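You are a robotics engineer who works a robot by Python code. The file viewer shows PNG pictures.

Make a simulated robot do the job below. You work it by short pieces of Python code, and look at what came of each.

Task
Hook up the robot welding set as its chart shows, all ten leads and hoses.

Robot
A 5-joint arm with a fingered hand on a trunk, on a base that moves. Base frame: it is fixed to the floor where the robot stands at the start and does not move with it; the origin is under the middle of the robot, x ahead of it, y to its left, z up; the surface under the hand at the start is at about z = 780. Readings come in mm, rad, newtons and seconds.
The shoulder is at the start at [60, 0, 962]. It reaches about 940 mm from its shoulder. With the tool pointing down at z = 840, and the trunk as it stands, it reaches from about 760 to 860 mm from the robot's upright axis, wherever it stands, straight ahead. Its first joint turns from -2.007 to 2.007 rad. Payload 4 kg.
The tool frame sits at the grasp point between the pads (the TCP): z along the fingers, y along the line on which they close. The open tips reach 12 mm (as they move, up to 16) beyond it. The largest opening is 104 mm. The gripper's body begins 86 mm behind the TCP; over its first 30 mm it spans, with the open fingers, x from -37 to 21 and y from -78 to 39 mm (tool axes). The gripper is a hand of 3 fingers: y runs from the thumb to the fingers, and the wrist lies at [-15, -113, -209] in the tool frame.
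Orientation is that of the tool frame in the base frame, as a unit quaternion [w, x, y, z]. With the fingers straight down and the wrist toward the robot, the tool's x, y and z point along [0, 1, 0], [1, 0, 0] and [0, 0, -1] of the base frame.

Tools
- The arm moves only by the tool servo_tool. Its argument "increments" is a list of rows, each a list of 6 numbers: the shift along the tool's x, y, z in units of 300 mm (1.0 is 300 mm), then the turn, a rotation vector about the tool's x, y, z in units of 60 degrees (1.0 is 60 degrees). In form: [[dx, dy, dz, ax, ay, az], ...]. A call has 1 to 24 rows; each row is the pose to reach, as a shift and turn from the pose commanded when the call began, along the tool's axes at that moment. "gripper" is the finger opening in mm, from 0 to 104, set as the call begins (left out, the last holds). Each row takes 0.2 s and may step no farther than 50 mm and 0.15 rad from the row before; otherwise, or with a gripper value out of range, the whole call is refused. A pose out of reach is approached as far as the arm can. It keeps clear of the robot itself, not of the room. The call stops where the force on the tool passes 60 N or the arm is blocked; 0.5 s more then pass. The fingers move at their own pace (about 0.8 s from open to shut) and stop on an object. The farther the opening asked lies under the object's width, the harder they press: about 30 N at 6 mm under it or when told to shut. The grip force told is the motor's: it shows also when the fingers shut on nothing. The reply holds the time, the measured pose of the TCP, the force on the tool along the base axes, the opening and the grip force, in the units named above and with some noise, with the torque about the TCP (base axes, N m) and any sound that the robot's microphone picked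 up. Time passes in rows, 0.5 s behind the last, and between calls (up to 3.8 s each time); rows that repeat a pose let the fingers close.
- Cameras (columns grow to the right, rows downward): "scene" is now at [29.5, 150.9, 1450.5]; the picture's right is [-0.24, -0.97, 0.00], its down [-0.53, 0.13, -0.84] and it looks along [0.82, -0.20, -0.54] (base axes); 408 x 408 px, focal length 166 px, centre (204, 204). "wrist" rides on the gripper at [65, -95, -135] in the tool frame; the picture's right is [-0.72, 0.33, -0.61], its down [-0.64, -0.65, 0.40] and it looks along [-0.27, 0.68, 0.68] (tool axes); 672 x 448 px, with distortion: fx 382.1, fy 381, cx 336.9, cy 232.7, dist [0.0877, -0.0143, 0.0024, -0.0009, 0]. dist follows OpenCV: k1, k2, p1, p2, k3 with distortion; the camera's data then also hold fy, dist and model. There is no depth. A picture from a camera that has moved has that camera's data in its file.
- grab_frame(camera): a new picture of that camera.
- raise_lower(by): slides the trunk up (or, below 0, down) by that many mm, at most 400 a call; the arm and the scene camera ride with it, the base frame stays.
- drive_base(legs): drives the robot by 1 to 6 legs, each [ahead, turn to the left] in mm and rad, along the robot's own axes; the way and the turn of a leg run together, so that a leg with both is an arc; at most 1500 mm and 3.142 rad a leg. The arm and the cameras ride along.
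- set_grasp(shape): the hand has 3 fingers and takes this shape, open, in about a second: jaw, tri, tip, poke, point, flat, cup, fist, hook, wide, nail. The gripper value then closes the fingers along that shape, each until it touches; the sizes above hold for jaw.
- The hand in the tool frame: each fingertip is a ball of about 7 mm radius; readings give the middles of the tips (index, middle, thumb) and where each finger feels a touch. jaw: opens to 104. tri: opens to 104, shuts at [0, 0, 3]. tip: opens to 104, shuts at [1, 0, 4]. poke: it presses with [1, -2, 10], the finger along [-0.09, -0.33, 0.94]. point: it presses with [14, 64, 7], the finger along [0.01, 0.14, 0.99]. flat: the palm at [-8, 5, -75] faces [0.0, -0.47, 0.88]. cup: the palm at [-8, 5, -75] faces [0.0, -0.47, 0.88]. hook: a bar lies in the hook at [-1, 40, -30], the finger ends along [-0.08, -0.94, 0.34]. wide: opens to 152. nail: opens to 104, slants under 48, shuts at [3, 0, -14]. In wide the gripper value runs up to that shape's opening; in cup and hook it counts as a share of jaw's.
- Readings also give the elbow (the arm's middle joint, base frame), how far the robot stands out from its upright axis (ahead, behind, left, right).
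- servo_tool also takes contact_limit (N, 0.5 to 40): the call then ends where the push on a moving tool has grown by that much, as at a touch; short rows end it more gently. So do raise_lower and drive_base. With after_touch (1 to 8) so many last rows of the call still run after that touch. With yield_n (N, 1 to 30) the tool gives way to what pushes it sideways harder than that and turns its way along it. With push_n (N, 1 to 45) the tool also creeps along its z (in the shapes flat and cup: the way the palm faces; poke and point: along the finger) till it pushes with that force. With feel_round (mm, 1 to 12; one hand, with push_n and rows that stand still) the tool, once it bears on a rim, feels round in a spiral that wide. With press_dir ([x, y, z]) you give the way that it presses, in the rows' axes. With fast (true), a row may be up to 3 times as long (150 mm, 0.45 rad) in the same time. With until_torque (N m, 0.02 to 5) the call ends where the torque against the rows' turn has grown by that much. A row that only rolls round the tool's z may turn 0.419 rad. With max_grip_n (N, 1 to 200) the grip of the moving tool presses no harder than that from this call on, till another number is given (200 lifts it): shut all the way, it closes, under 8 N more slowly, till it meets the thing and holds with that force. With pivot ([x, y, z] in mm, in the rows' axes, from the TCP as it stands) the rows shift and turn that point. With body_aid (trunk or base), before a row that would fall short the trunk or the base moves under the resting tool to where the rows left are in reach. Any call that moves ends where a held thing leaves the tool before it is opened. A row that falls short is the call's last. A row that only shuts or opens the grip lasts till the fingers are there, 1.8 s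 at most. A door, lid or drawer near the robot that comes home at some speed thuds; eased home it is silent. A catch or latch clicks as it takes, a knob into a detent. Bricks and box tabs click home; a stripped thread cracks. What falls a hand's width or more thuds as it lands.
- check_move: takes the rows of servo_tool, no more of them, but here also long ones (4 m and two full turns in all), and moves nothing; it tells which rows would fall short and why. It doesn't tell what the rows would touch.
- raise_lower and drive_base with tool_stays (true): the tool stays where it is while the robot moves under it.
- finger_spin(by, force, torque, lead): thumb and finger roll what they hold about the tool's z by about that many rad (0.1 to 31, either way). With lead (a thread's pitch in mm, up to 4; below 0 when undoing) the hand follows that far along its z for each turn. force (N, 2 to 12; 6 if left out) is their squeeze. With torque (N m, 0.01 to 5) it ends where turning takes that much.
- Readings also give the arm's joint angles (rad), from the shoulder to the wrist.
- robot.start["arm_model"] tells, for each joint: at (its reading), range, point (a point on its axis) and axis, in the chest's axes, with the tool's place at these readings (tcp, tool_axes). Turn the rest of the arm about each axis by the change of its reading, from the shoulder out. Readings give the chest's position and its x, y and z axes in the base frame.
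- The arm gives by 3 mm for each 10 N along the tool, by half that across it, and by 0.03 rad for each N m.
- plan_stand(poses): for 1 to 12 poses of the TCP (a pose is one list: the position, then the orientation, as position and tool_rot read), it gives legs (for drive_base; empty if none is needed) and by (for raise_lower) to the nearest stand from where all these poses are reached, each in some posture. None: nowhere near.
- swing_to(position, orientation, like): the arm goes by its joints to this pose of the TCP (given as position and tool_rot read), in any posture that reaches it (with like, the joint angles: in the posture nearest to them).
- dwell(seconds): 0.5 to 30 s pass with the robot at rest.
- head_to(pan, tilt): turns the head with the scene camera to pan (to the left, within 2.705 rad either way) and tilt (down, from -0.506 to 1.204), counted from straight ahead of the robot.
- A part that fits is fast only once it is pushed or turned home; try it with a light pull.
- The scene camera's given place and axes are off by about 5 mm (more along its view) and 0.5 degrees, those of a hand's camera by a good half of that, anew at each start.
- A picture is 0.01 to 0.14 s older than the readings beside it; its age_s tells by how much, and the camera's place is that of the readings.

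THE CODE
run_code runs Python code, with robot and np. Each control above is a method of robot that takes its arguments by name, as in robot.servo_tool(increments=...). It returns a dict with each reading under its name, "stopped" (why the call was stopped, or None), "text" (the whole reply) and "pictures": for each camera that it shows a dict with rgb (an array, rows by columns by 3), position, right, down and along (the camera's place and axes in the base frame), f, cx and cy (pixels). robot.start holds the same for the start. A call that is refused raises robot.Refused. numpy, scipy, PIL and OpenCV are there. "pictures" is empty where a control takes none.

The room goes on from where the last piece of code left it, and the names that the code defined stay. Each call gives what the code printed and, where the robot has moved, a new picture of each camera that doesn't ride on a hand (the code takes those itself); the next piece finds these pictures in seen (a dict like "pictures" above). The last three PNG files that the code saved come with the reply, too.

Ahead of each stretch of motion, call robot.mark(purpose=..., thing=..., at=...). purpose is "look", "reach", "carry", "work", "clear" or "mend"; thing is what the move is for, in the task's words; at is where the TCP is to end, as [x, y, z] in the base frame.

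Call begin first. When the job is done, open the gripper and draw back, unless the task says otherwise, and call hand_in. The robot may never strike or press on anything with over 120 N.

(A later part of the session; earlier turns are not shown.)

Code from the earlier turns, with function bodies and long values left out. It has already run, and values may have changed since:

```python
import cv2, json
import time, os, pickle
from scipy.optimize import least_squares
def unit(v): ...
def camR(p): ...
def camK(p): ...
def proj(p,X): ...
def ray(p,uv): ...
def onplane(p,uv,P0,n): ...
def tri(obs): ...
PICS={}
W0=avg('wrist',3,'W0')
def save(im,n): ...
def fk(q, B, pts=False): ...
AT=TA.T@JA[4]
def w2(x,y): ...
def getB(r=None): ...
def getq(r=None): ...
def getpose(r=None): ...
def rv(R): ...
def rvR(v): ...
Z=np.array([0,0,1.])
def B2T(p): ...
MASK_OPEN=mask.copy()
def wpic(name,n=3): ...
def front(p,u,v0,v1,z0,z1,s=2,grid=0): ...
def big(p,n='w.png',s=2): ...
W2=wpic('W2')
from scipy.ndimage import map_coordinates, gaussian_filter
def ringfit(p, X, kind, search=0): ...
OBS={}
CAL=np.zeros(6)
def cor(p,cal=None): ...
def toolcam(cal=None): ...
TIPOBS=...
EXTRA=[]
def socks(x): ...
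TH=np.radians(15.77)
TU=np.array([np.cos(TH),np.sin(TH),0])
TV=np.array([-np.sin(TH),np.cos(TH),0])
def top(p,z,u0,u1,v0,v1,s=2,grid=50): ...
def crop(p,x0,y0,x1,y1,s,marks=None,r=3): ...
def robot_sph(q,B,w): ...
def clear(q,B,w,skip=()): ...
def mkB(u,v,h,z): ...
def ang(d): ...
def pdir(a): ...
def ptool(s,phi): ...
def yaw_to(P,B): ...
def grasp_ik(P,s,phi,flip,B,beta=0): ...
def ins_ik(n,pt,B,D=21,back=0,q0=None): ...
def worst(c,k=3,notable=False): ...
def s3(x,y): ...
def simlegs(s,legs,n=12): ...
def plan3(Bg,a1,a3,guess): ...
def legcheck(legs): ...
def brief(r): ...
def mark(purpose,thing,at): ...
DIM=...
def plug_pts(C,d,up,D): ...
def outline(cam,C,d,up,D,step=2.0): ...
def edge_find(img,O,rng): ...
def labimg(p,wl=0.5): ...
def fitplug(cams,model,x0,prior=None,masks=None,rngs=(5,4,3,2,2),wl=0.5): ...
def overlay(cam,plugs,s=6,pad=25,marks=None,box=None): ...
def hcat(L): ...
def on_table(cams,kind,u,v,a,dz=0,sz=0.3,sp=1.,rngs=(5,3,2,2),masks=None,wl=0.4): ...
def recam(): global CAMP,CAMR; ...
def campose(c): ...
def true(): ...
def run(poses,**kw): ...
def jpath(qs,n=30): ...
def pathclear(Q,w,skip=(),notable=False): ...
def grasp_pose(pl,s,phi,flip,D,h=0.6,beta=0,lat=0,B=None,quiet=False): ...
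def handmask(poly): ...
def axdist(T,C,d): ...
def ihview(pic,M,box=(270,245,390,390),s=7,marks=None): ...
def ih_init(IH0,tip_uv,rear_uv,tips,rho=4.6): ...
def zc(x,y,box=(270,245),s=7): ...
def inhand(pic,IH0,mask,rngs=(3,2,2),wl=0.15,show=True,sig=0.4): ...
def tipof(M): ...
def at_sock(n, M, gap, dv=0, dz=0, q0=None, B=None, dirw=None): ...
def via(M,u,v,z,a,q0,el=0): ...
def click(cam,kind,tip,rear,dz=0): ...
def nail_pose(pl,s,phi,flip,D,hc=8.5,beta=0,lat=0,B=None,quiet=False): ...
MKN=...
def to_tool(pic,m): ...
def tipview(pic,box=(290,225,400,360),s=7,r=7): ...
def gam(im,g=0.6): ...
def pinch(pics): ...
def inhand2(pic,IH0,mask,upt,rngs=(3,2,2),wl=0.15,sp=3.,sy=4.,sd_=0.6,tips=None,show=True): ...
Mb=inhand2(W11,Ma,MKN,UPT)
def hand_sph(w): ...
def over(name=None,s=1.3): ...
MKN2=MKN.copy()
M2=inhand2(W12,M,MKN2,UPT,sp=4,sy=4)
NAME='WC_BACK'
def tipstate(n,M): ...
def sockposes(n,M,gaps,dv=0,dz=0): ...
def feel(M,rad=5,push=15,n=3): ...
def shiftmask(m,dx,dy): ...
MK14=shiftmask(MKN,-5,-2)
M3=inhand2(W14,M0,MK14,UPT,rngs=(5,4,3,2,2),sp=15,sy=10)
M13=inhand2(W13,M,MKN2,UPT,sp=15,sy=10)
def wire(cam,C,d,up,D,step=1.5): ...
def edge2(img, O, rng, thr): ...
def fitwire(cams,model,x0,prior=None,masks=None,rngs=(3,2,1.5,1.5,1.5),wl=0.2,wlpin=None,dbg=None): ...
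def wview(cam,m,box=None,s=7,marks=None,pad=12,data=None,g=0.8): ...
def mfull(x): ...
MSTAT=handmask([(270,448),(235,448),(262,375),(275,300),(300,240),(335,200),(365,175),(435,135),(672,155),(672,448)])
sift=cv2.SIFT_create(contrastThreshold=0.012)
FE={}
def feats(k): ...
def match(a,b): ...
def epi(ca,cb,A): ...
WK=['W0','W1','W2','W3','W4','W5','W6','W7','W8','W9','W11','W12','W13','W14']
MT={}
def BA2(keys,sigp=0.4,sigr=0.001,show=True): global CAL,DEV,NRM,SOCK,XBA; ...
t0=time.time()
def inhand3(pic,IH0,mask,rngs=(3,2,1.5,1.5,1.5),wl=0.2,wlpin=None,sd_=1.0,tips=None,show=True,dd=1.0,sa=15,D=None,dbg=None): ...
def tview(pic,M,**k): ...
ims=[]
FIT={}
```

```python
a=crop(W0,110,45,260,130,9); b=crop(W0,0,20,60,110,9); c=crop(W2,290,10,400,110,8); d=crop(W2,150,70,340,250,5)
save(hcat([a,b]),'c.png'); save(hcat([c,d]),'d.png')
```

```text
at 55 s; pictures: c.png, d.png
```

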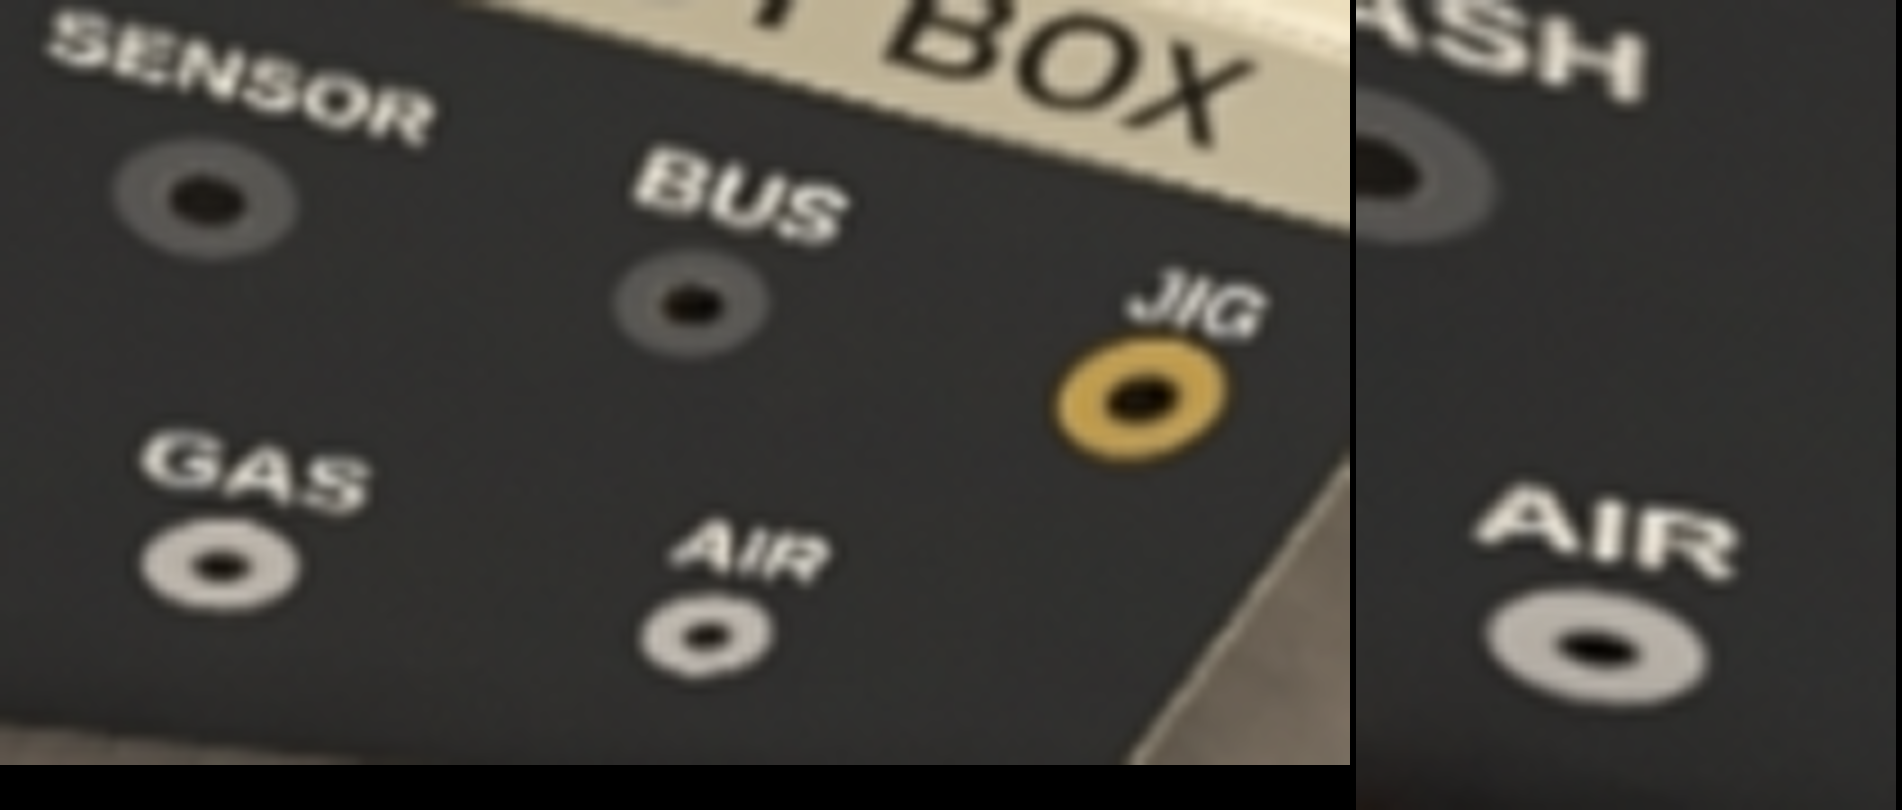

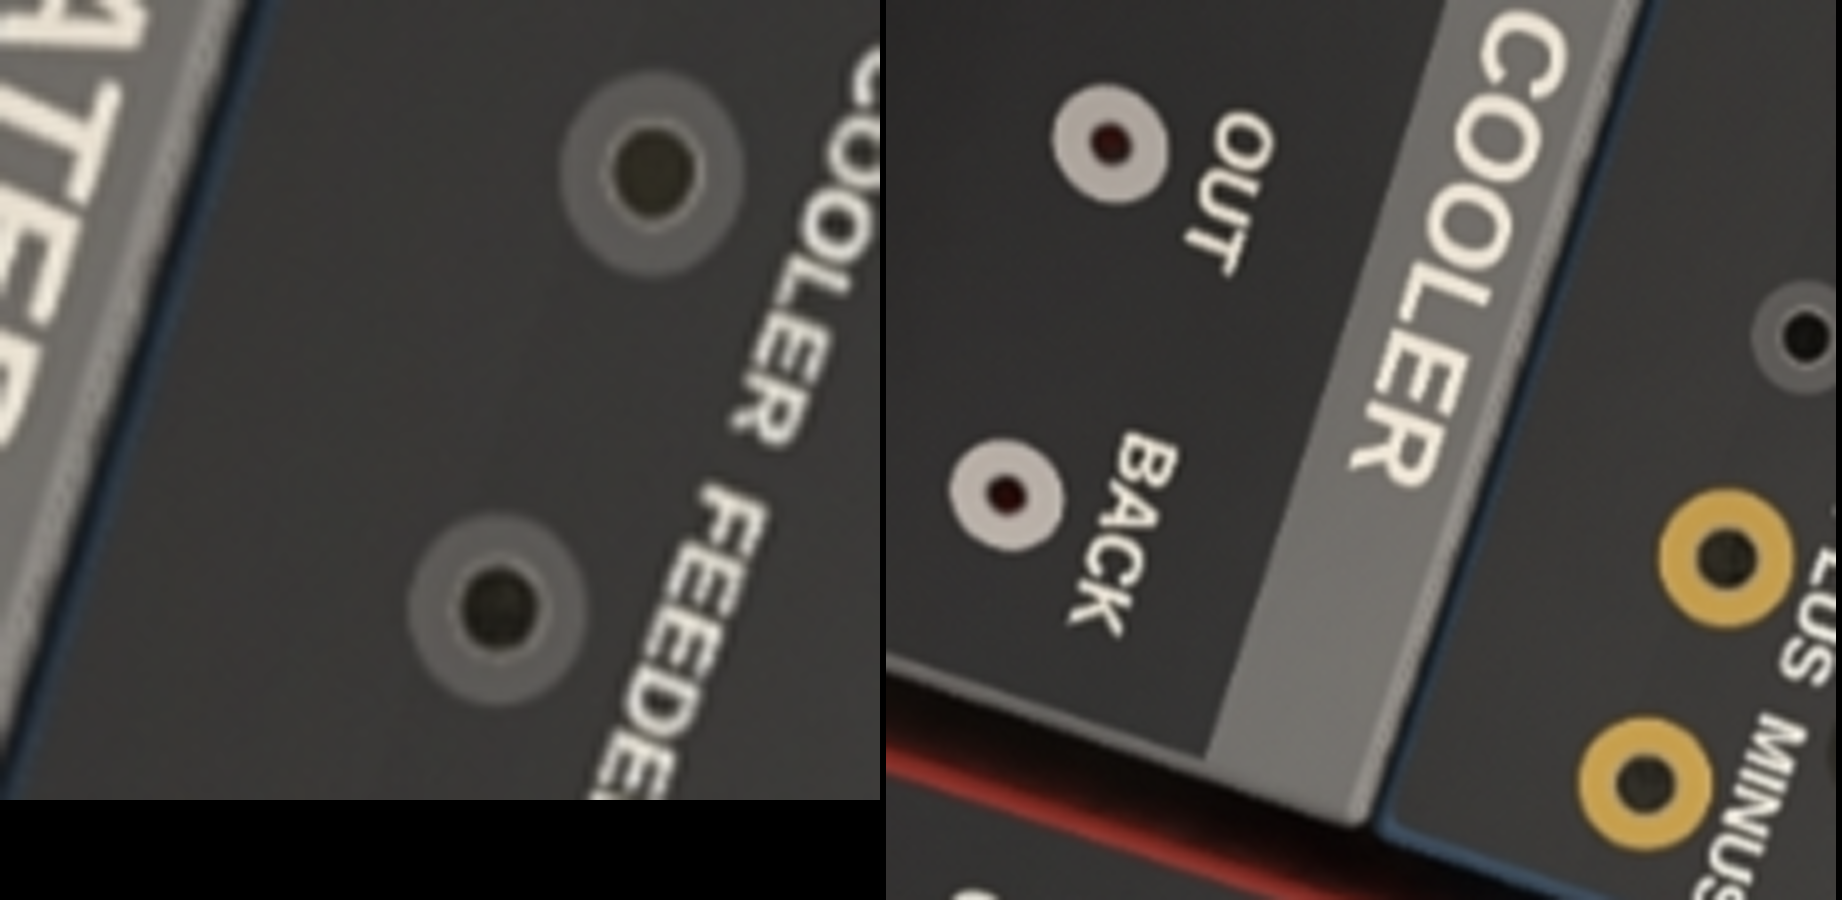

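```python
M=FIT['W14']
mark('mend','orange hose plug into Water Cooler BACK',sockposes(NAME,M,[10])[0][0])
p,R=true(); P=sockposes(NAME,M,[12]); run([(p-TU*5,R),((p-TU*5+P[0][0])/2,R@rvR(rv(R.T@P[0][1])*.5))]+P); tipstate(NAME,M)
W15=wpic('W15',5); big(W15); dbg=[]
M=inhand3(W15,M,MK14,dbg=dbg,rngs=(4,3,2,1.5,1.5)); M=inhand3(W15,M,MK14,dbg=dbg); Mf=inhand3(W15,M,MK14,sd_=20); tipstate(NAME,M); tipstate(NAME,Mf)
save(hcat([tview(W15,M,box=(290,235,385,355),data=dbg[0],s=8),gam(crop(W15,290,235,385,355,8),.8)]),'a.png')
```

```text
t 55.9 stop None T [ 843.5 -145.4  828.5] F [-0.5 -0.2 -0.2] w 9.8 ff 25.3 q [-0.625  1.33   1.22   0.29  -1.26 ] cz 1289.6
    fingertips: [[3.6, 12.2, -13.6], [-9.2, -3.5, -59.4], [3.1, -12.8, -14.3]]
    touch: [[0.0, 7.0, -9.8], -, [0.8, -6.5, -9.7]]
tip (depth,left,up) [-12.   -0.8  -0.4] dir deg [ 0.1 -0.2]
inhand dx [-2.4 -0.4  0.6 -7.7  4.  -6.7] sd [0.3 0.7 0.7 1.4 1.6 0.6] err 0.2 133 d [-0.969  0.009  0.247] tip [-32.6   0.   -2.4] tips-axis [12.7 12.8] yaw -0.2 a.p 0.2 D 22.7
inhand dx [-0.  0.  0.  0.  0. -0.] sd [0.3 0.6 0.7 1.2 1.6 0.6] err 0.2 133 d [-0.969  0.01   0.247] tip [-32.6   0.1  -2.3] tips-axis [12.6 12.8] yaw -0.2 a.p 0.2 D 22.7
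inhand dx [-0.  -1.8 -1.9 -2.6 -3.5 -0.1] sd [0.3 0.7 0.8 1.3 1.6 0.6] err 0.17 131 d [-0.98  -0.045  0.195] tip [-33.1  -3.8  -6.2] tips-axis [14.3 10.7] yaw -3.4 a.p 0.13 D 22.4
tip (depth,left,up) [-10.    4.3   2.6] dir deg [7.7 3.8]
tip (depth,left,up) [-10.7   2.7   7.9] dir deg [6.5 8. ]
at 56 s; pictures: scene, w.png, a.png
```

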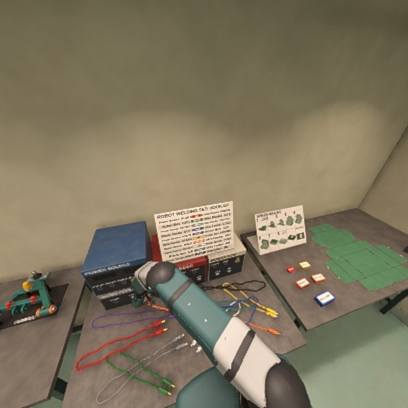

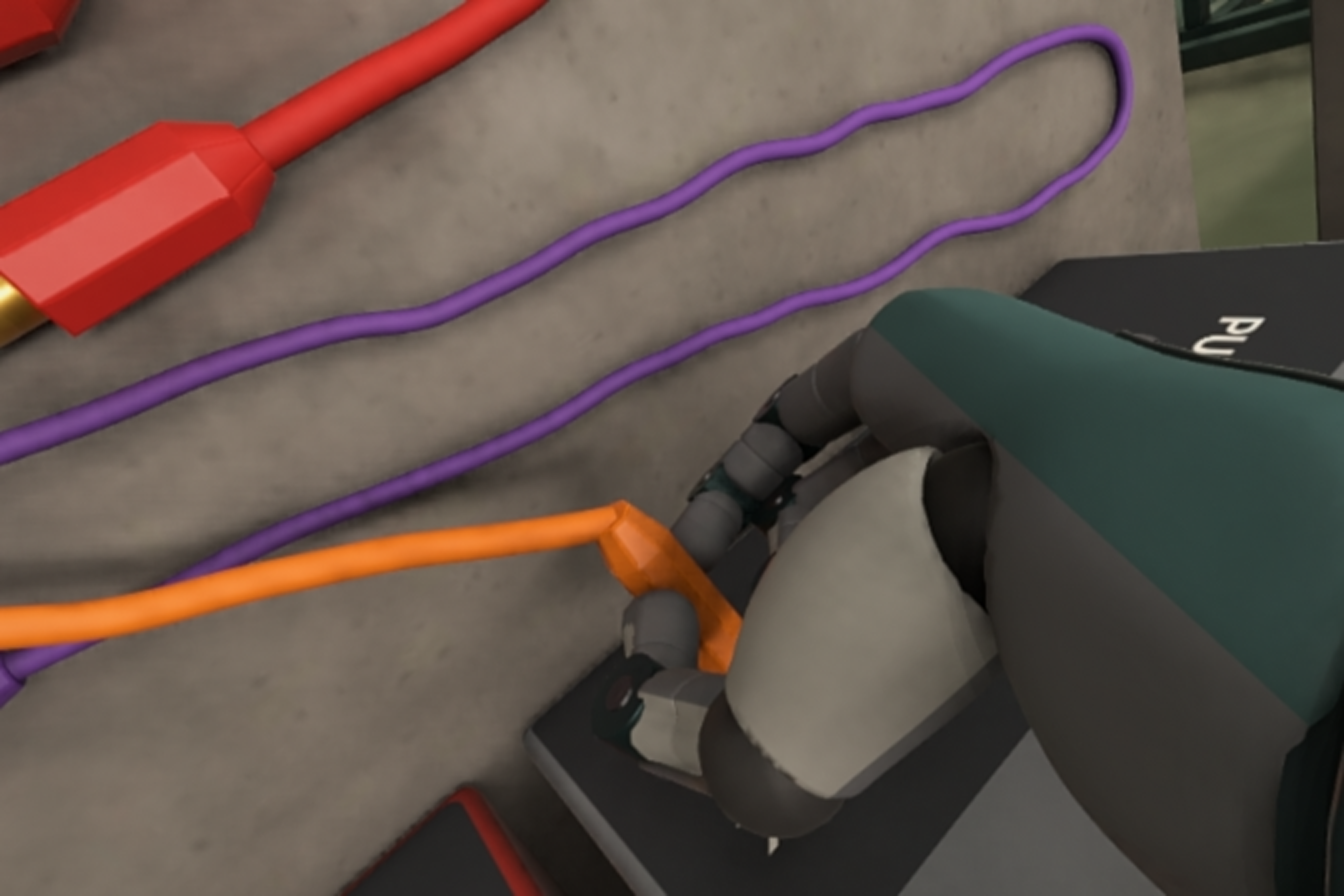

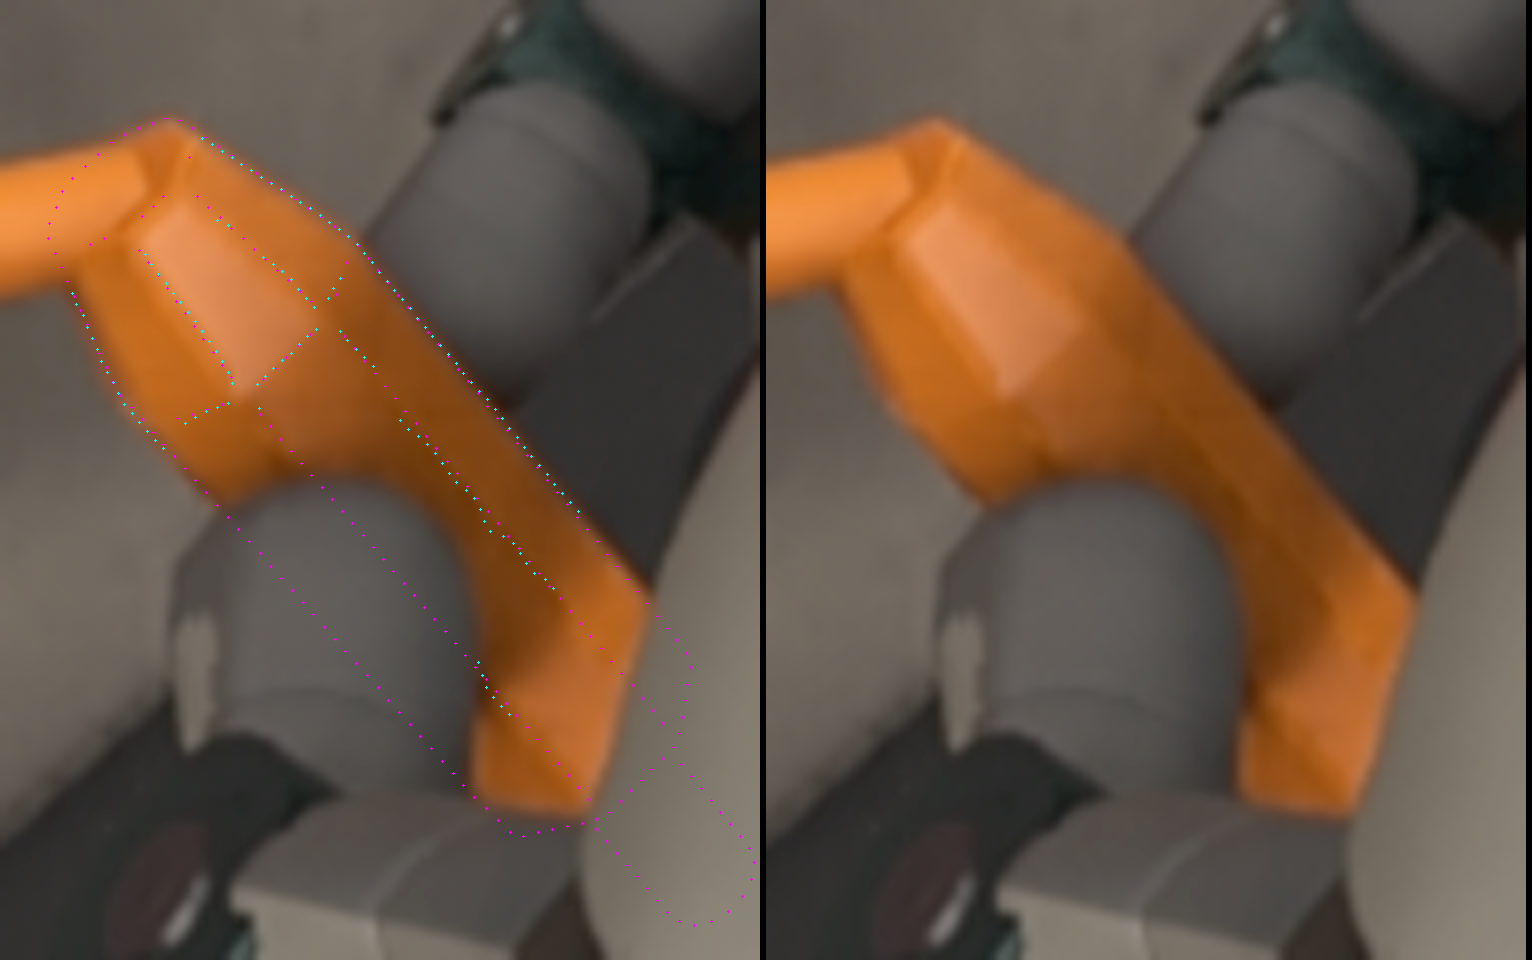

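```python
for g in(4,-5,-15):
    q,e=at_sock(NAME,M,g); print(g,worst(clear(q,getB(),14),2))
P=sockposes(NAME,M,[10,8]); p,R=true(); run([((p+P[0][0])/2,R@rvR(rv(R.T@P[0][1])*.6))]+P); tipstate(NAME,M)
r=run(sockposes(NAME,M,[7,6,5,4,3,2,1,0,-1,-2,-3,-4,-5]),contact_limit=3); tipstate(NAME,M)
W16=wpic('W16',5); big(W16); dbg=[]
M16=inhand3(W16,M,MK14,dbg=dbg); tipstate(NAME,M16)
save(hcat([tview(W16,M16,box=(290,235,385,355),data=dbg[0],s=8),gam(crop(W16,290,235,385,355,8),.8)]),'a.png')
```

```text
4 [('PS', 17.8, 36), ('table', 43.0, 2)]
-5 [('PS', 8.8, 36), ('WF', 39.9, 27)]
-15 [('PS', -1.2, 36), ('WF', 34.0, 27)]
t 57.0 stop None T [ 844.2 -145.   827.8] F [-0.5 -0.6 -0.7] w 9.8 ff 24.2 q [-0.618  1.365  1.127  0.401 -1.121] cz 1289.6
    fingertips: [[4.2, 12.0, -14.5], [-9.2, -3.5, -59.4], [2.0, -12.8, -14.6]]
    touch: [[1.7, 7.2, -10.4], -, [1.0, -7.3, -10.8]]
tip (depth,left,up) [-6.9  0.7  0.4] dir deg [-0.2  0.1]
t 58.7 stop stopped in row 6: the force on the tool changed by as much as was asked; the commanded pose now lies on the row's line, as far along as the tool got T [ 845.8 -146.5  827.5] F [-1.5 -0.5 -1.1] w 9.8 ff 23.8 q [-0.614  1.368  1.119  0.408 -1.127] cz 1289.6
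    fingertips: [[4.9, 12.4, -13.9], [-9.2, -3.5, -59.4], [2.0, -12.8, -14.6]]
    touch: [[2.0, 7.1, -10.2], -, [0.5, -7.0, -10.9]]
    stopped in row 6: the force on the tool changed by as much as was asked; the commanded pose now lies on the row's line, as far along as the tool got
tip (depth,left,up) [-5.9 -0.4 -0.9] dir deg [-0.1  0. ]
inhand dx [-1.2  0.7  0.4 -6.5  2.6 -2.2] sd [0.7 0.4 0.4 1.8 2.1 1.1] err 0.14 84 d [-0.987  0.072  0.144] tip [-34.5   3.1  -5.9] tips-axis [12.3 13.6] yaw -2.1 a.p 0.16 D 23.9
tip (depth,left,up) [-4.9  4.1  1. ] dir deg [6.  3.4]
at 59 s; pictures: scene, w.png, a.png
```

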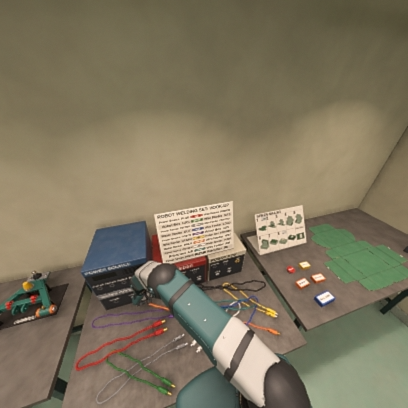

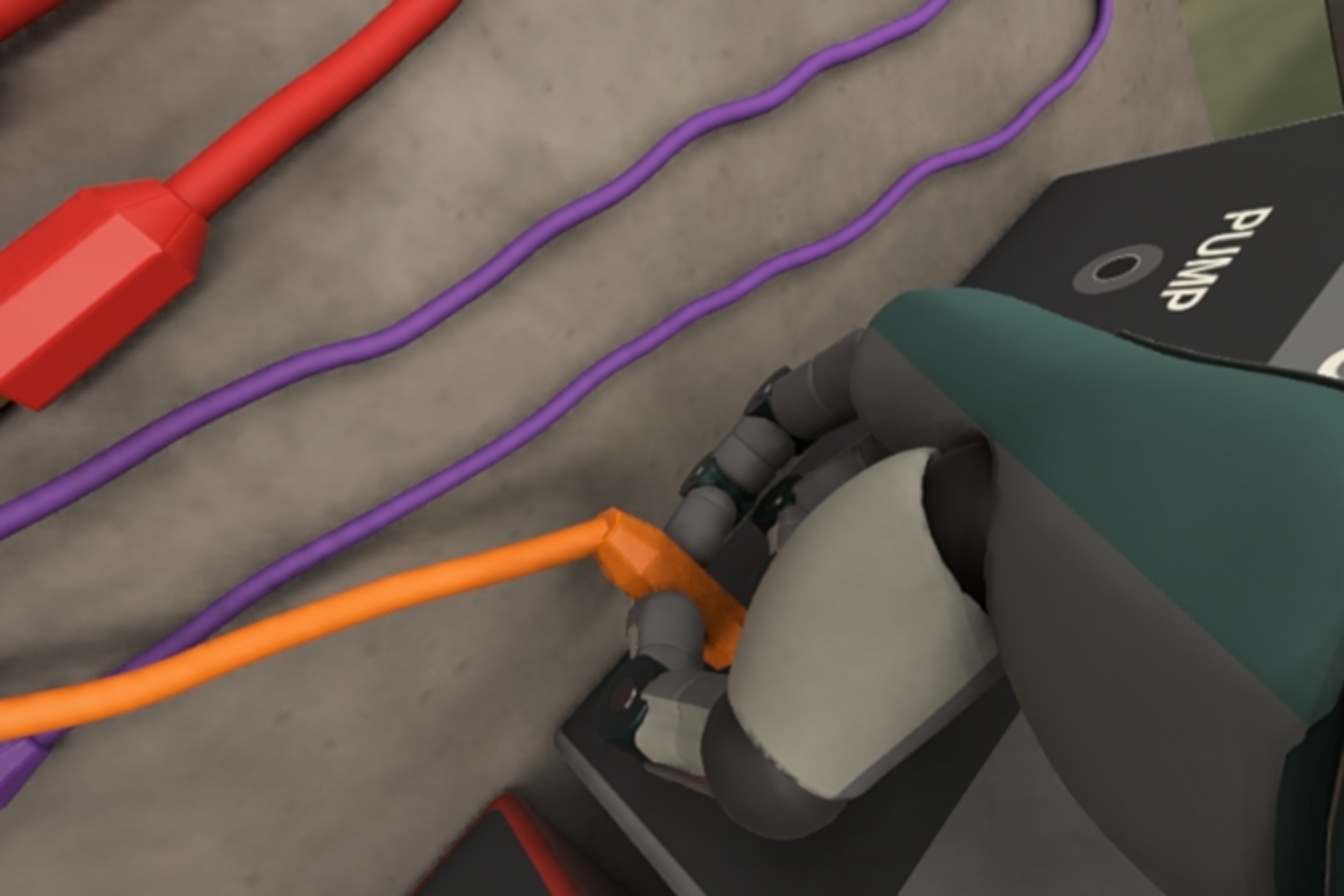

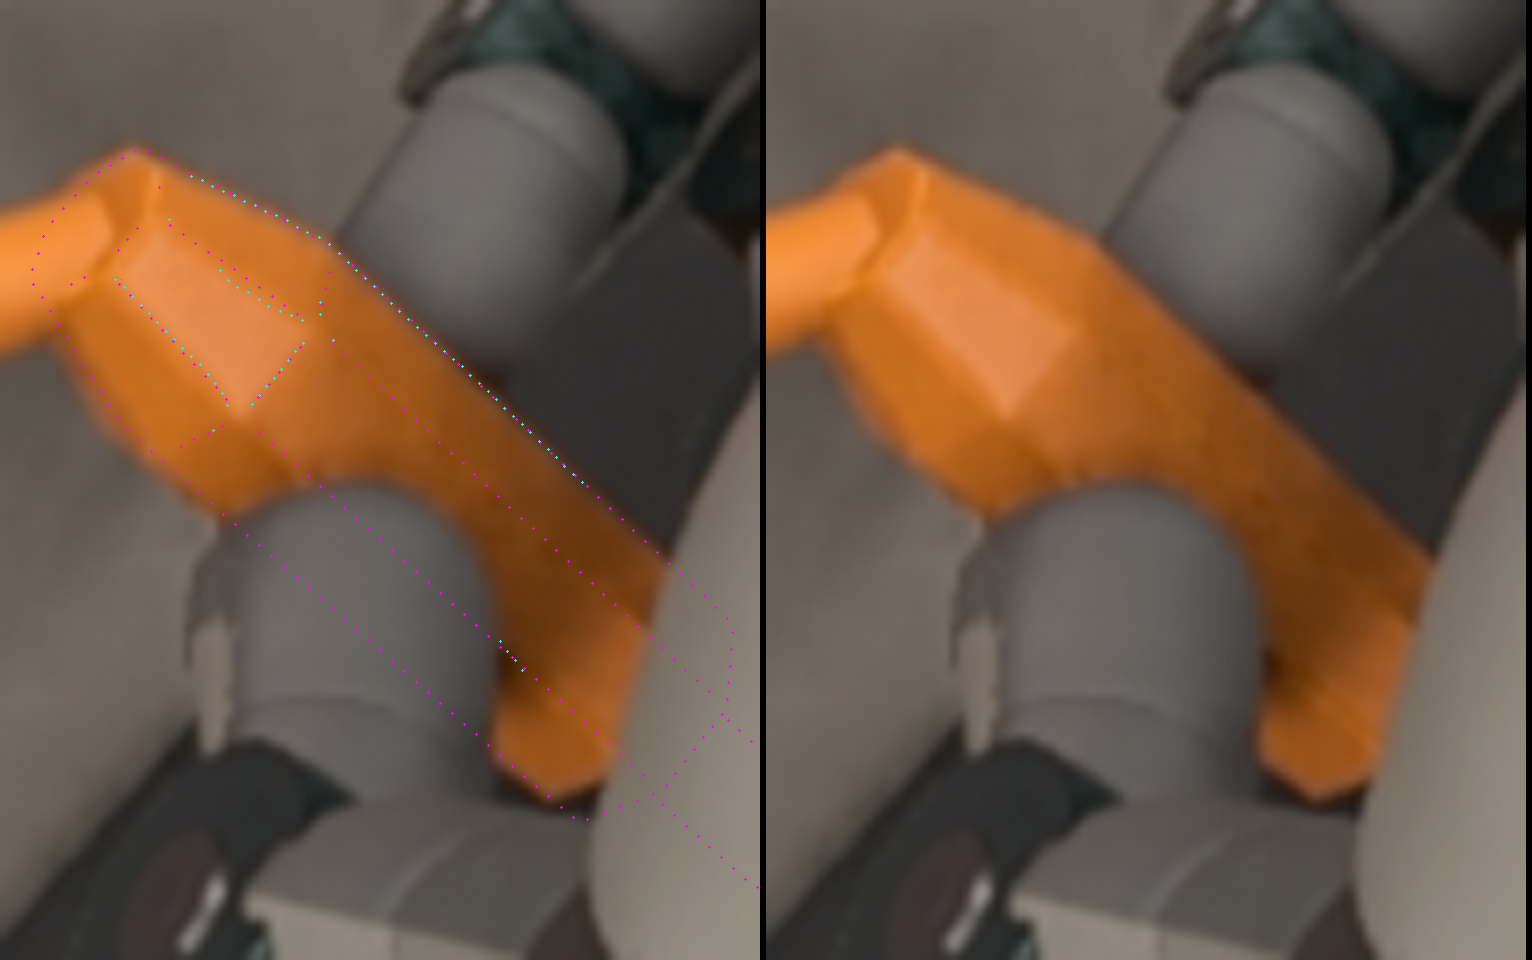

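```python
uv,e,rr=ringfit(cor(W16),onplane(cor(W16),w2(1117,269),SOCK['WC_PUMP'],TU)[0],'ctl'); print(uv,e,rr,proj(cor(W16),SOCK['WC_PUMP']),tri([(cor(W16),uv),(cor(W2),OBS[('W2','WC_PUMP')])]),B2T(tri([(cor(W16),uv),(cor(W2),OBS[('W2','WC_PUMP')])])[0]),B2T(SOCK['WC_PUMP']))
def zpoly(pts,box,s): return [tuple(np.round(zc(x,y,box,s)).astype(int)) for x,y in pts]
bx=(290,235)
MK16=handmask(zpoly([(170,600),(215,505),(350,460),(470,500),(510,640),(505,750),(480,790),(570,815),(590,790),(650,540),(760,300)],bx,8)+[(672,215),(672,448),(285,448)])
cv2.fillPoly(MK16,[np.array(zpoly([(0,190),(80,170),(110,240),(50,350),(0,370)],bx,8),np.int32)],0)
C,d,u,D=M16; G=C-d*40; d1=unit(d+0.07*np.array([-.1,.55,.8])); M0=(G+d1*40,d1,u,D)
dbg=[]; M16=inhand3(W16,M0,MK16,dbg=dbg); tipstate(NAME,M16); Mf=inhand3(W16,M0,MK16,sd_=20); tipstate(NAME,Mf)
p,R=campose(W16); pts=[SOCK[NAME]+11.2*(np.cos(a)*TV+np.sin(a)*Z) for a in np.linspace(0,6.28,24)]+[SOCK[NAME]]
save(hcat([tview(W16,M16,box=(290,235,410,370),data=dbg[0],s=8,marks=(np.array(pts)-p)@R)]),'a.png')
fa=front(cor(W2),882.5,-220,110,770,930,3); fb=front(cor(W16),882.5,-220,110,770,930,3)
save(np.vstack([fb,np.dstack([fa.mean(2),fb.mean(2),fb.mean(2)]).astype(np.uint8)]),'c.png')
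for k in('W12','W13','W14','W15','W16'): print(k,PICS[k]['read']['ft_force'],PICS[k]['read']['wrist_torque'])
```

```text
[557.668 133.783] 0.2717484368298228 [11.917  4.961  0.224] [[560.328 139.832]] (array([837.046, 261.971, 838.829]), [array([ 1.1, -0.3]), array([-0.6,  0.1])]) [876.738  24.621 838.829] [882.259  26.059 837.376]
inhand dx [ 1.  -1.2 -1.4 -0.3  0.7 -3.9] sd [0.2 0.3 0.4 0.6 0.7 0.5] err 0.14 158 d [-0.974  0.121  0.194] tip [-32.8   4.4  -4.5] tips-axis [12.8 13.1] yaw 0.8 a.p 0.23 D 22.7
tip (depth,left,up) [-6.2  4.4 -1.2] dir deg [ 6.9 -0.6]
inhand dx [ 0.9 -1.9 -2.2 -1.4 -0.8 -3.8] sd [0.2 0.4 0.4 0.6 0.7 0.5] err 0.13 155 d [-0.98   0.1    0.171] tip [-33.1   2.9  -6.2] tips-axis [13.4 12.2] yaw -0.4 a.p 0.2 D 22.5
tip (depth,left,up) [-6.4  4.   1.1] dir deg [6.6 1.2]
W12 [0.3, 0.5, 0.5] [-0.02, -0.03, 0.02]
W13 [-1.5, -1.1, -0.4] [0.0, 0.03, 0.04]
W14 [-3.3, -0.6, -0.9] [-0.02, -0.05, 0.09]
W15 [-0.4, -0.3, -0.2] [-0.04, -0.02, -0.01]
W16 [-1.3, -0.9, -1.1] [-0.01, 0.01, 0.03]
at 59 s; pictures: a.png, c.png
```

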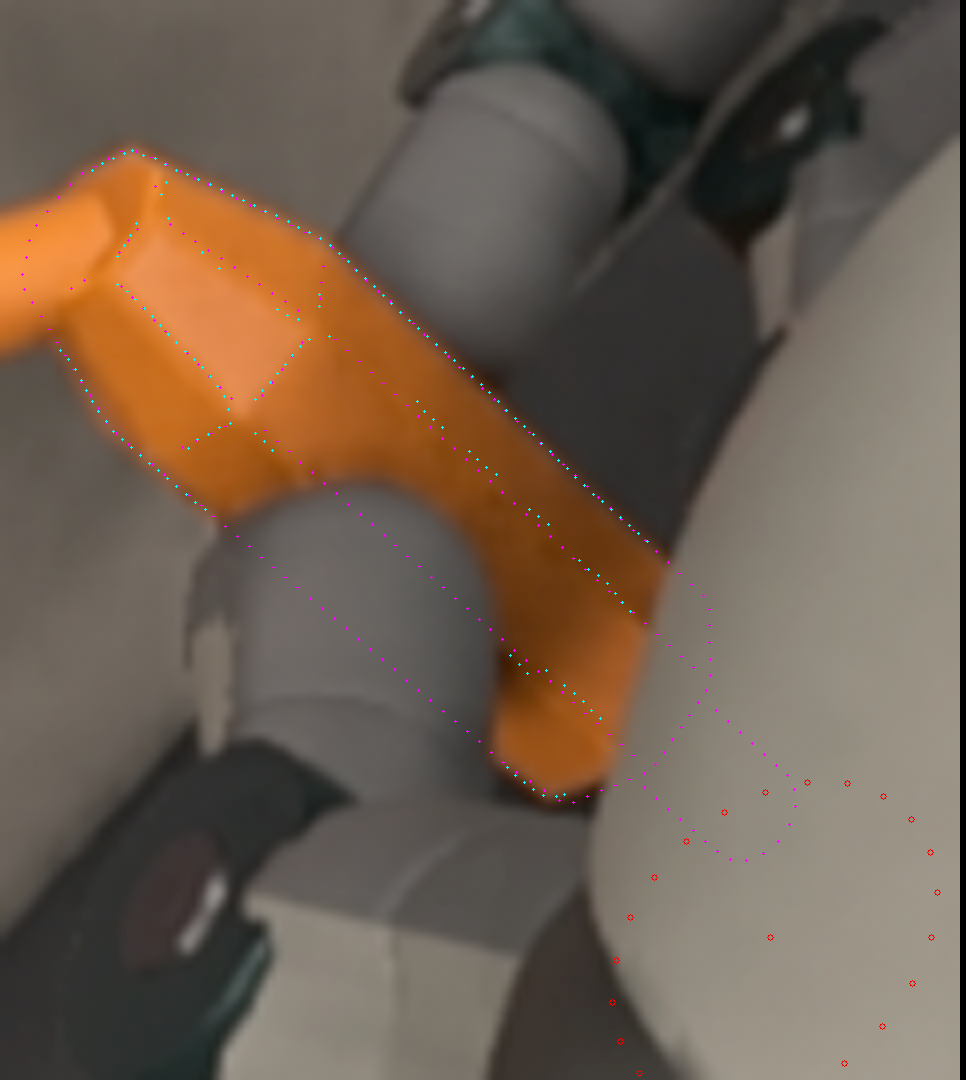

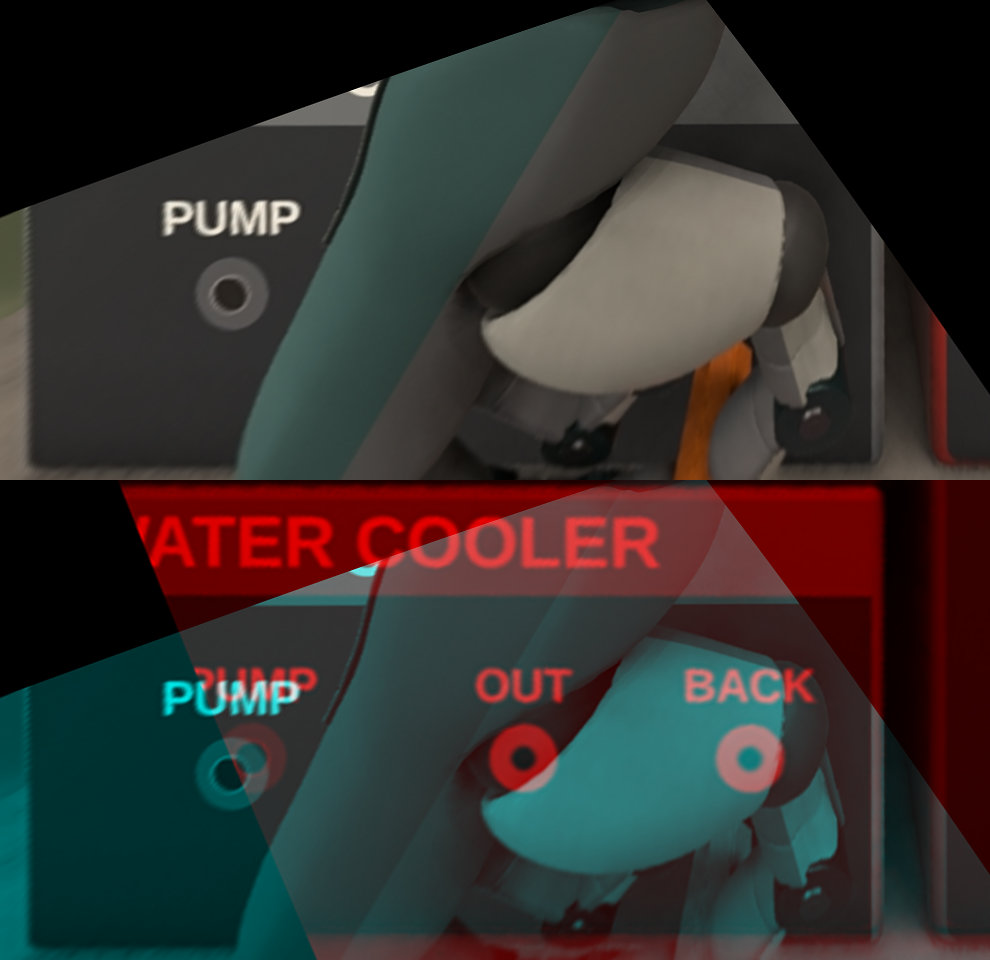

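```python
ims=[]
for k in('W12','W13','W14','W15','W16'):
    ims.append(top(cor(PICS[k]),780.9,680,920,-260,200,1.6,grid=50))
save(np.vstack([np.hstack(ims[0:2]),np.hstack(ims[2:4]),np.hstack([ims[4],np.dstack([ims[0].mean(2),ims[4].mean(2),ims[4].mean(2)]).astype(np.uint8)])]),'c.png')
for k in('W12','W13','W14','W15','W16'):
    p,R=getpose(PICS[k]['read']); p2,R2=campose(PICS[k]); p3,R3=fk(getq(PICS[k]['read']),getB(PICS[k]['read'])); print(k,(p2-p).round(1),np.degrees(rv(R.T@R2)).round(2),(p3-p).round(1),np.degrees(rv(R.T@R3)).round(2))
```

```text
W12 [ 1.2  0.1 -0. ] [-0.08 -0.05 -0.02] [-0.4 -1.8 -0.6] [-0.03  0.03  0.18]
W13 [2.1 1.2 1.1] [0.06 0.09 0.03] [ 2.1 -0.1  1.1] [-0.02  0.07  0.25]
W14 [-0.3  1.1  0.4] [ 0.04  0.1  -0.03] [ 0.  -0.8 -0.4] [0.08 0.1  0.1 ]
W15 [-0.6  0.3  0.4] [-0.05  0.14  0.07] [-0.2 -0.9  0.1] [-0.01  0.12  0.2 ]
W16 [-0.6  0.8 -0. ] [ 0.09  0.08 -0.  ] [ 0.7 -1.4  0.1] [0.08 0.09 0.24]
at 59 s; pictures: c.png
```

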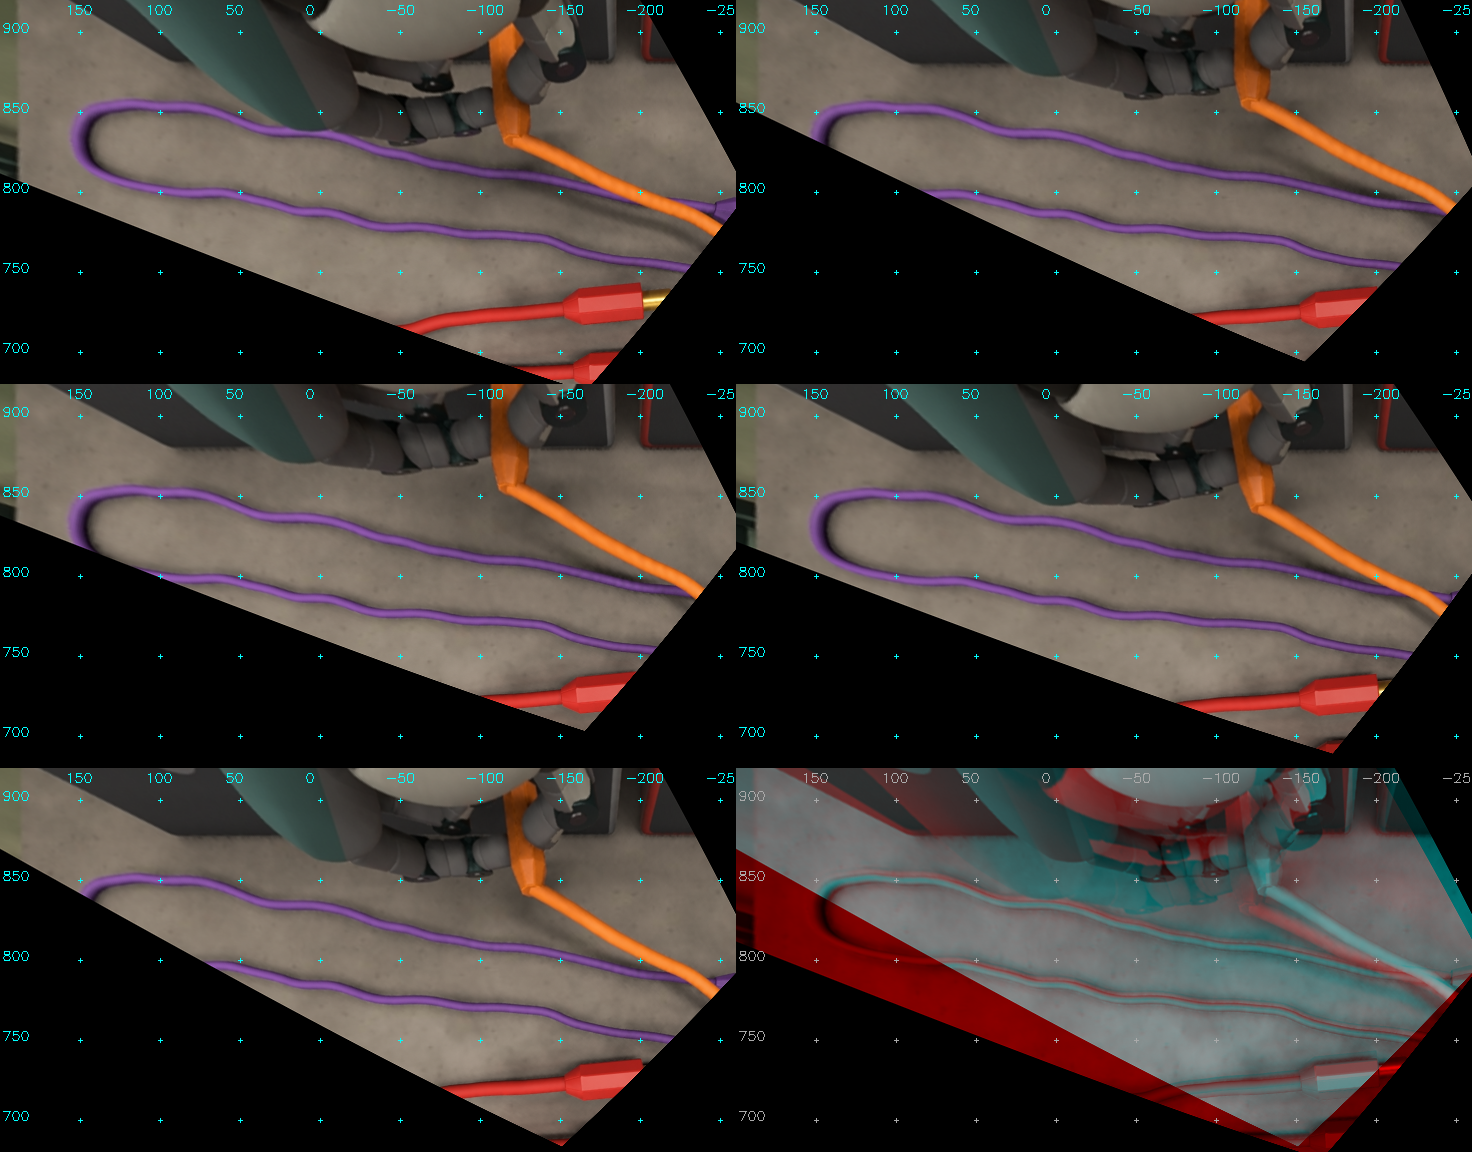

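```python
def fixed(k):
    p=dict(PICS[k]); dv=DEV[k]; M_=camR(p)@rvR(dv[3:]); p['position']=p['position']+dv[:3]; p['right'],p['down'],p['along']=M_.T; return cor(p)
PU=NRM.copy(); PV=np.cross(Z,PU); PO=SOCK['WC_BACK']-Z*SOCK['WC_BACK'][2]-PV*B2T(SOCK['WC_BACK'])[1]
def P2B(v,z,dep=0): return PO+np.multiply.outer(v,PV)+np.multiply.outer(z,Z)+np.multiply.outer(dep,PU)
def rect(c,v0,v1,z0,z1,s,mask=None):
    vs=np.arange(v1,v0,-1/s); zs=np.arange(z1,z0,-1/s); V,ZZ=np.meshgrid(vs,zs); P=P2B(V.ravel(),ZZ.ravel(),np.zeros(V.size)); uv=proj(c,P); Xc=(P-c['position'])@camR(c); uv[(Xc[:,2]<=0)|(np.hypot(Xc[:,0],Xc[:,1])>1.5*Xc[:,2])]=-10
    mx,my=uv[:,0].reshape(V.shape).astype(np.float32),uv[:,1].reshape(V.shape).astype(np.float32)
    im=cv2.remap(c['rgb'],mx,my,cv2.INTER_CUBIC); m=cv2.remap(np.ones((448,672),np.uint8) if mask is None else mask,mx,my,cv2.INTER_NEAREST)
    return im,cv2.erode(m,np.ones((5,5),np.uint8))
TEXB=(-760,100,780,1130); TS=2
ta,ma=rect(fixed('W2'),*TEXB,TS,MASK_OPEN); tb,mb=rect(fixed('W0'),*TEXB,TS,MASK_OPEN)
vs_=np.arange(TEXB[1],TEXB[0],-1/TS); zs_=np.arange(TEXB[3],TEXB[2],-1/TS); VV,ZZ_=np.meshgrid(vs_,zs_)
TEX=np.where((VV>-470)[...,None],ta,tb); TEXM=np.where(VV>-470,ma,mb)
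onp=((VV>-183)&(VV<92)&(ZZ_<1125))|((VV>-487)&(VV<-203)&(ZZ_<992))|((VV>-740)&(VV<-510)&(ZZ_<995)); TEXM=TEXM*(onp&(ZZ_>795)&~((VV<-395)&(VV>-490)&(ZZ_<805)))
save((TEX*(0.4+0.6*TEXM[...,None])).astype(np.uint8),'c.png')
TG=gaussian_filter(TEX.astype(float).mean(2),0.5)
def moved(c,x,about):
    # small rigid change of the camera about a point
    Rr=rvR(x[3:]); c=dict(c); M_=Rr@camR(c); c['position']=about+Rr@(c['position']-about)+x[:3]; c['right'],c['down'],c['along']=M_.T; return c
def register(pic,mask,near,rad=260,sp=1.5,sr=0.003,show=True):
    c0=cor(pic); gy,gx=np.gradient(gaussian_filter(TG,1.0)); E=cv2.dilate((np.hypot(gx,gy)>2.5).astype(np.uint8),np.ones((13,13),np.uint8))*cv2.erode(TEXM.astype(np.uint8),np.ones((5,5),np.uint8))
    idx=np.argwhere(E>0); idx=idx[(idx[:,0]%2==0)&(idx[:,1]%2==0)]; P=P2B(vs_[idx[:,1]],zs_[idx[:,0]],np.zeros(len(idx))); k=np.linalg.norm(P-near,axis=1)<rad; idx,P=idx[k],P[k]
    uv=proj(c0,P); Xc=(P-c0['position'])@camR(c0); k=(Xc[:,2]>20)&(np.hypot(Xc[:,0],Xc[:,1])<1.3*Xc[:,2])&(uv[:,0]>6)&(uv[:,0]<665)&(uv[:,1]>6)&(uv[:,1]<441); idx,P,uv=idx[k],P[k],uv[k]
    k=cv2.erode(mask,np.ones((9,9),np.uint8))[uv[:,1].astype(int),uv[:,0].astype(int)]>0; idx,P=idx[k],P[k]
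    cell=(idx[:,0]//70)*100+idx[:,1]//70; _,ci=np.unique(cell,return_inverse=True); cnt=np.bincount(ci); x=np.zeros(6); G0=pic['rgb'].astype(float).mean(2)
    for sg in(3.,1.5,0.6):
        T=gaussian_filter(TG,sg*1.6)[idx[:,0],idx[:,1]]; G=gaussian_filter(G0,sg); T=T-(np.bincount(ci,T)/cnt)[ci]
        def res(x):
            uv=proj(moved(c0,x,near),P); I=map_coordinates(G,[uv[:,1],uv[:,0]],order=1); I=I-(np.bincount(ci,I)/cnt)[ci]
            g=np.clip((np.bincount(ci,I*T)+200)/(np.bincount(ci,T*T)+200),0.5,1.5)[ci]
            return np.r_[(I-g*T)/25,x[:3]/sp,x[3:]/sr]
        o=least_squares(res,x,loss='soft_l1',f_scale=0.6,x_scale=[1,1,1,.003,.003,.003],diff_step=None); x=o.x
    sd=np.sqrt(np.diag(np.linalg.inv(o.jac.T@o.jac)))
    if show: print('reg',B2T(x[:3]).round(1),np.degrees(x[3:]).round(2),'sd',sd[:3].round(1),len(P),round(np.median(np.abs(o.fun))*25,1))
    return moved(c0,x,near)
MHAND=handmask([(280,448),(285,350),(300,295),(290,250),(335,240),(370,185),(432,140),(560,155),(672,180),(672,448),(500,448),(500,335),(420,405),(400,422),(365,420),(340,395),(310,385),(300,448)])
MHAND=handmask([(292,345),(305,295),(290,250),(335,240),(370,185),(432,140),(560,158),(672,183),(672,448),(570,448),(500,340),(420,405),(400,422),(365,420),(345,400),(310,388),(292,365)])
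def rel(creg,M,n,show=True):
    tc=toolcam(); R=camR(creg)@camR(tc).T; p=creg['position']-R@tc['position']
    e=p+R@tipof(M)-SOCK[n]; d=R@M[1]; e=np.array([e@PU,e@PV,e[2]])
    if show: print('   tip(depth,left,up)',e.round(1),'dir',np.degrees([d@PV,d[2]]).round(1))
    return p,R,e
FIT['W16']=M16; FIT['W15']=M; ims=[]
for k in('W12','W13','W14','W15','W16'):
    cr=register(PICS[k],MHAND,SOCK[NAME]); rel(cr,FIT[k],NAME)
    fb,_=rect(cr,-280,100,770,930,2); fa,_=rect(fixed('W2'),-280,100,770,930,2); ims.append(np.dstack([fa.mean(2),fb.mean(2),fb.mean(2)]).astype(np.uint8))
save(np.vstack([np.hstack(ims[:2]),np.hstack([ims[2],ims[4]])]),'d.png')
```

```text
reg [ 0.2 -0.6 -0.5] [ 0.17  0.06 -0.07] sd [0.5 0.3 0.3] 911 3.0
   tip(depth,left,up) [-24.7   2.1  -2.6] dir [3.2 0.3]
reg [ 2.   0.1 -0.2] [0.1  0.03 0.02] sd [0.3 0.2 0.2] 2055 1.6
   tip(depth,left,up) [-2.6 -1.4 -1. ] dir [-0.5  0. ]
reg [ 1.3 -0.7 -0.4] [-0.26  0.08 -0.53] sd [0.7 0.2 0.3] 1520 1.6
   tip(depth,left,up) [-3.9 -3.4  3.1] dir [-2.8  4.9]
reg [ 0.7 -0.2  1.1] [ 0.05  0.03 -0.02] sd [0.7 0.3 0.5] 865 1.1
   tip(depth,left,up) [-9.3  4.1  3.7] dir [7.6 3.8]
reg [ 3.8 -0.8  0.7] [ 0.15 -0.32 -0.07] sd [0.3 0.2 0.2] 1999 1.9
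   tip(depth,left,up) [-2.4  3.6 -0.6] dir [ 6.8 -0.2]
at 59 s; pictures: c.png, d.png
```

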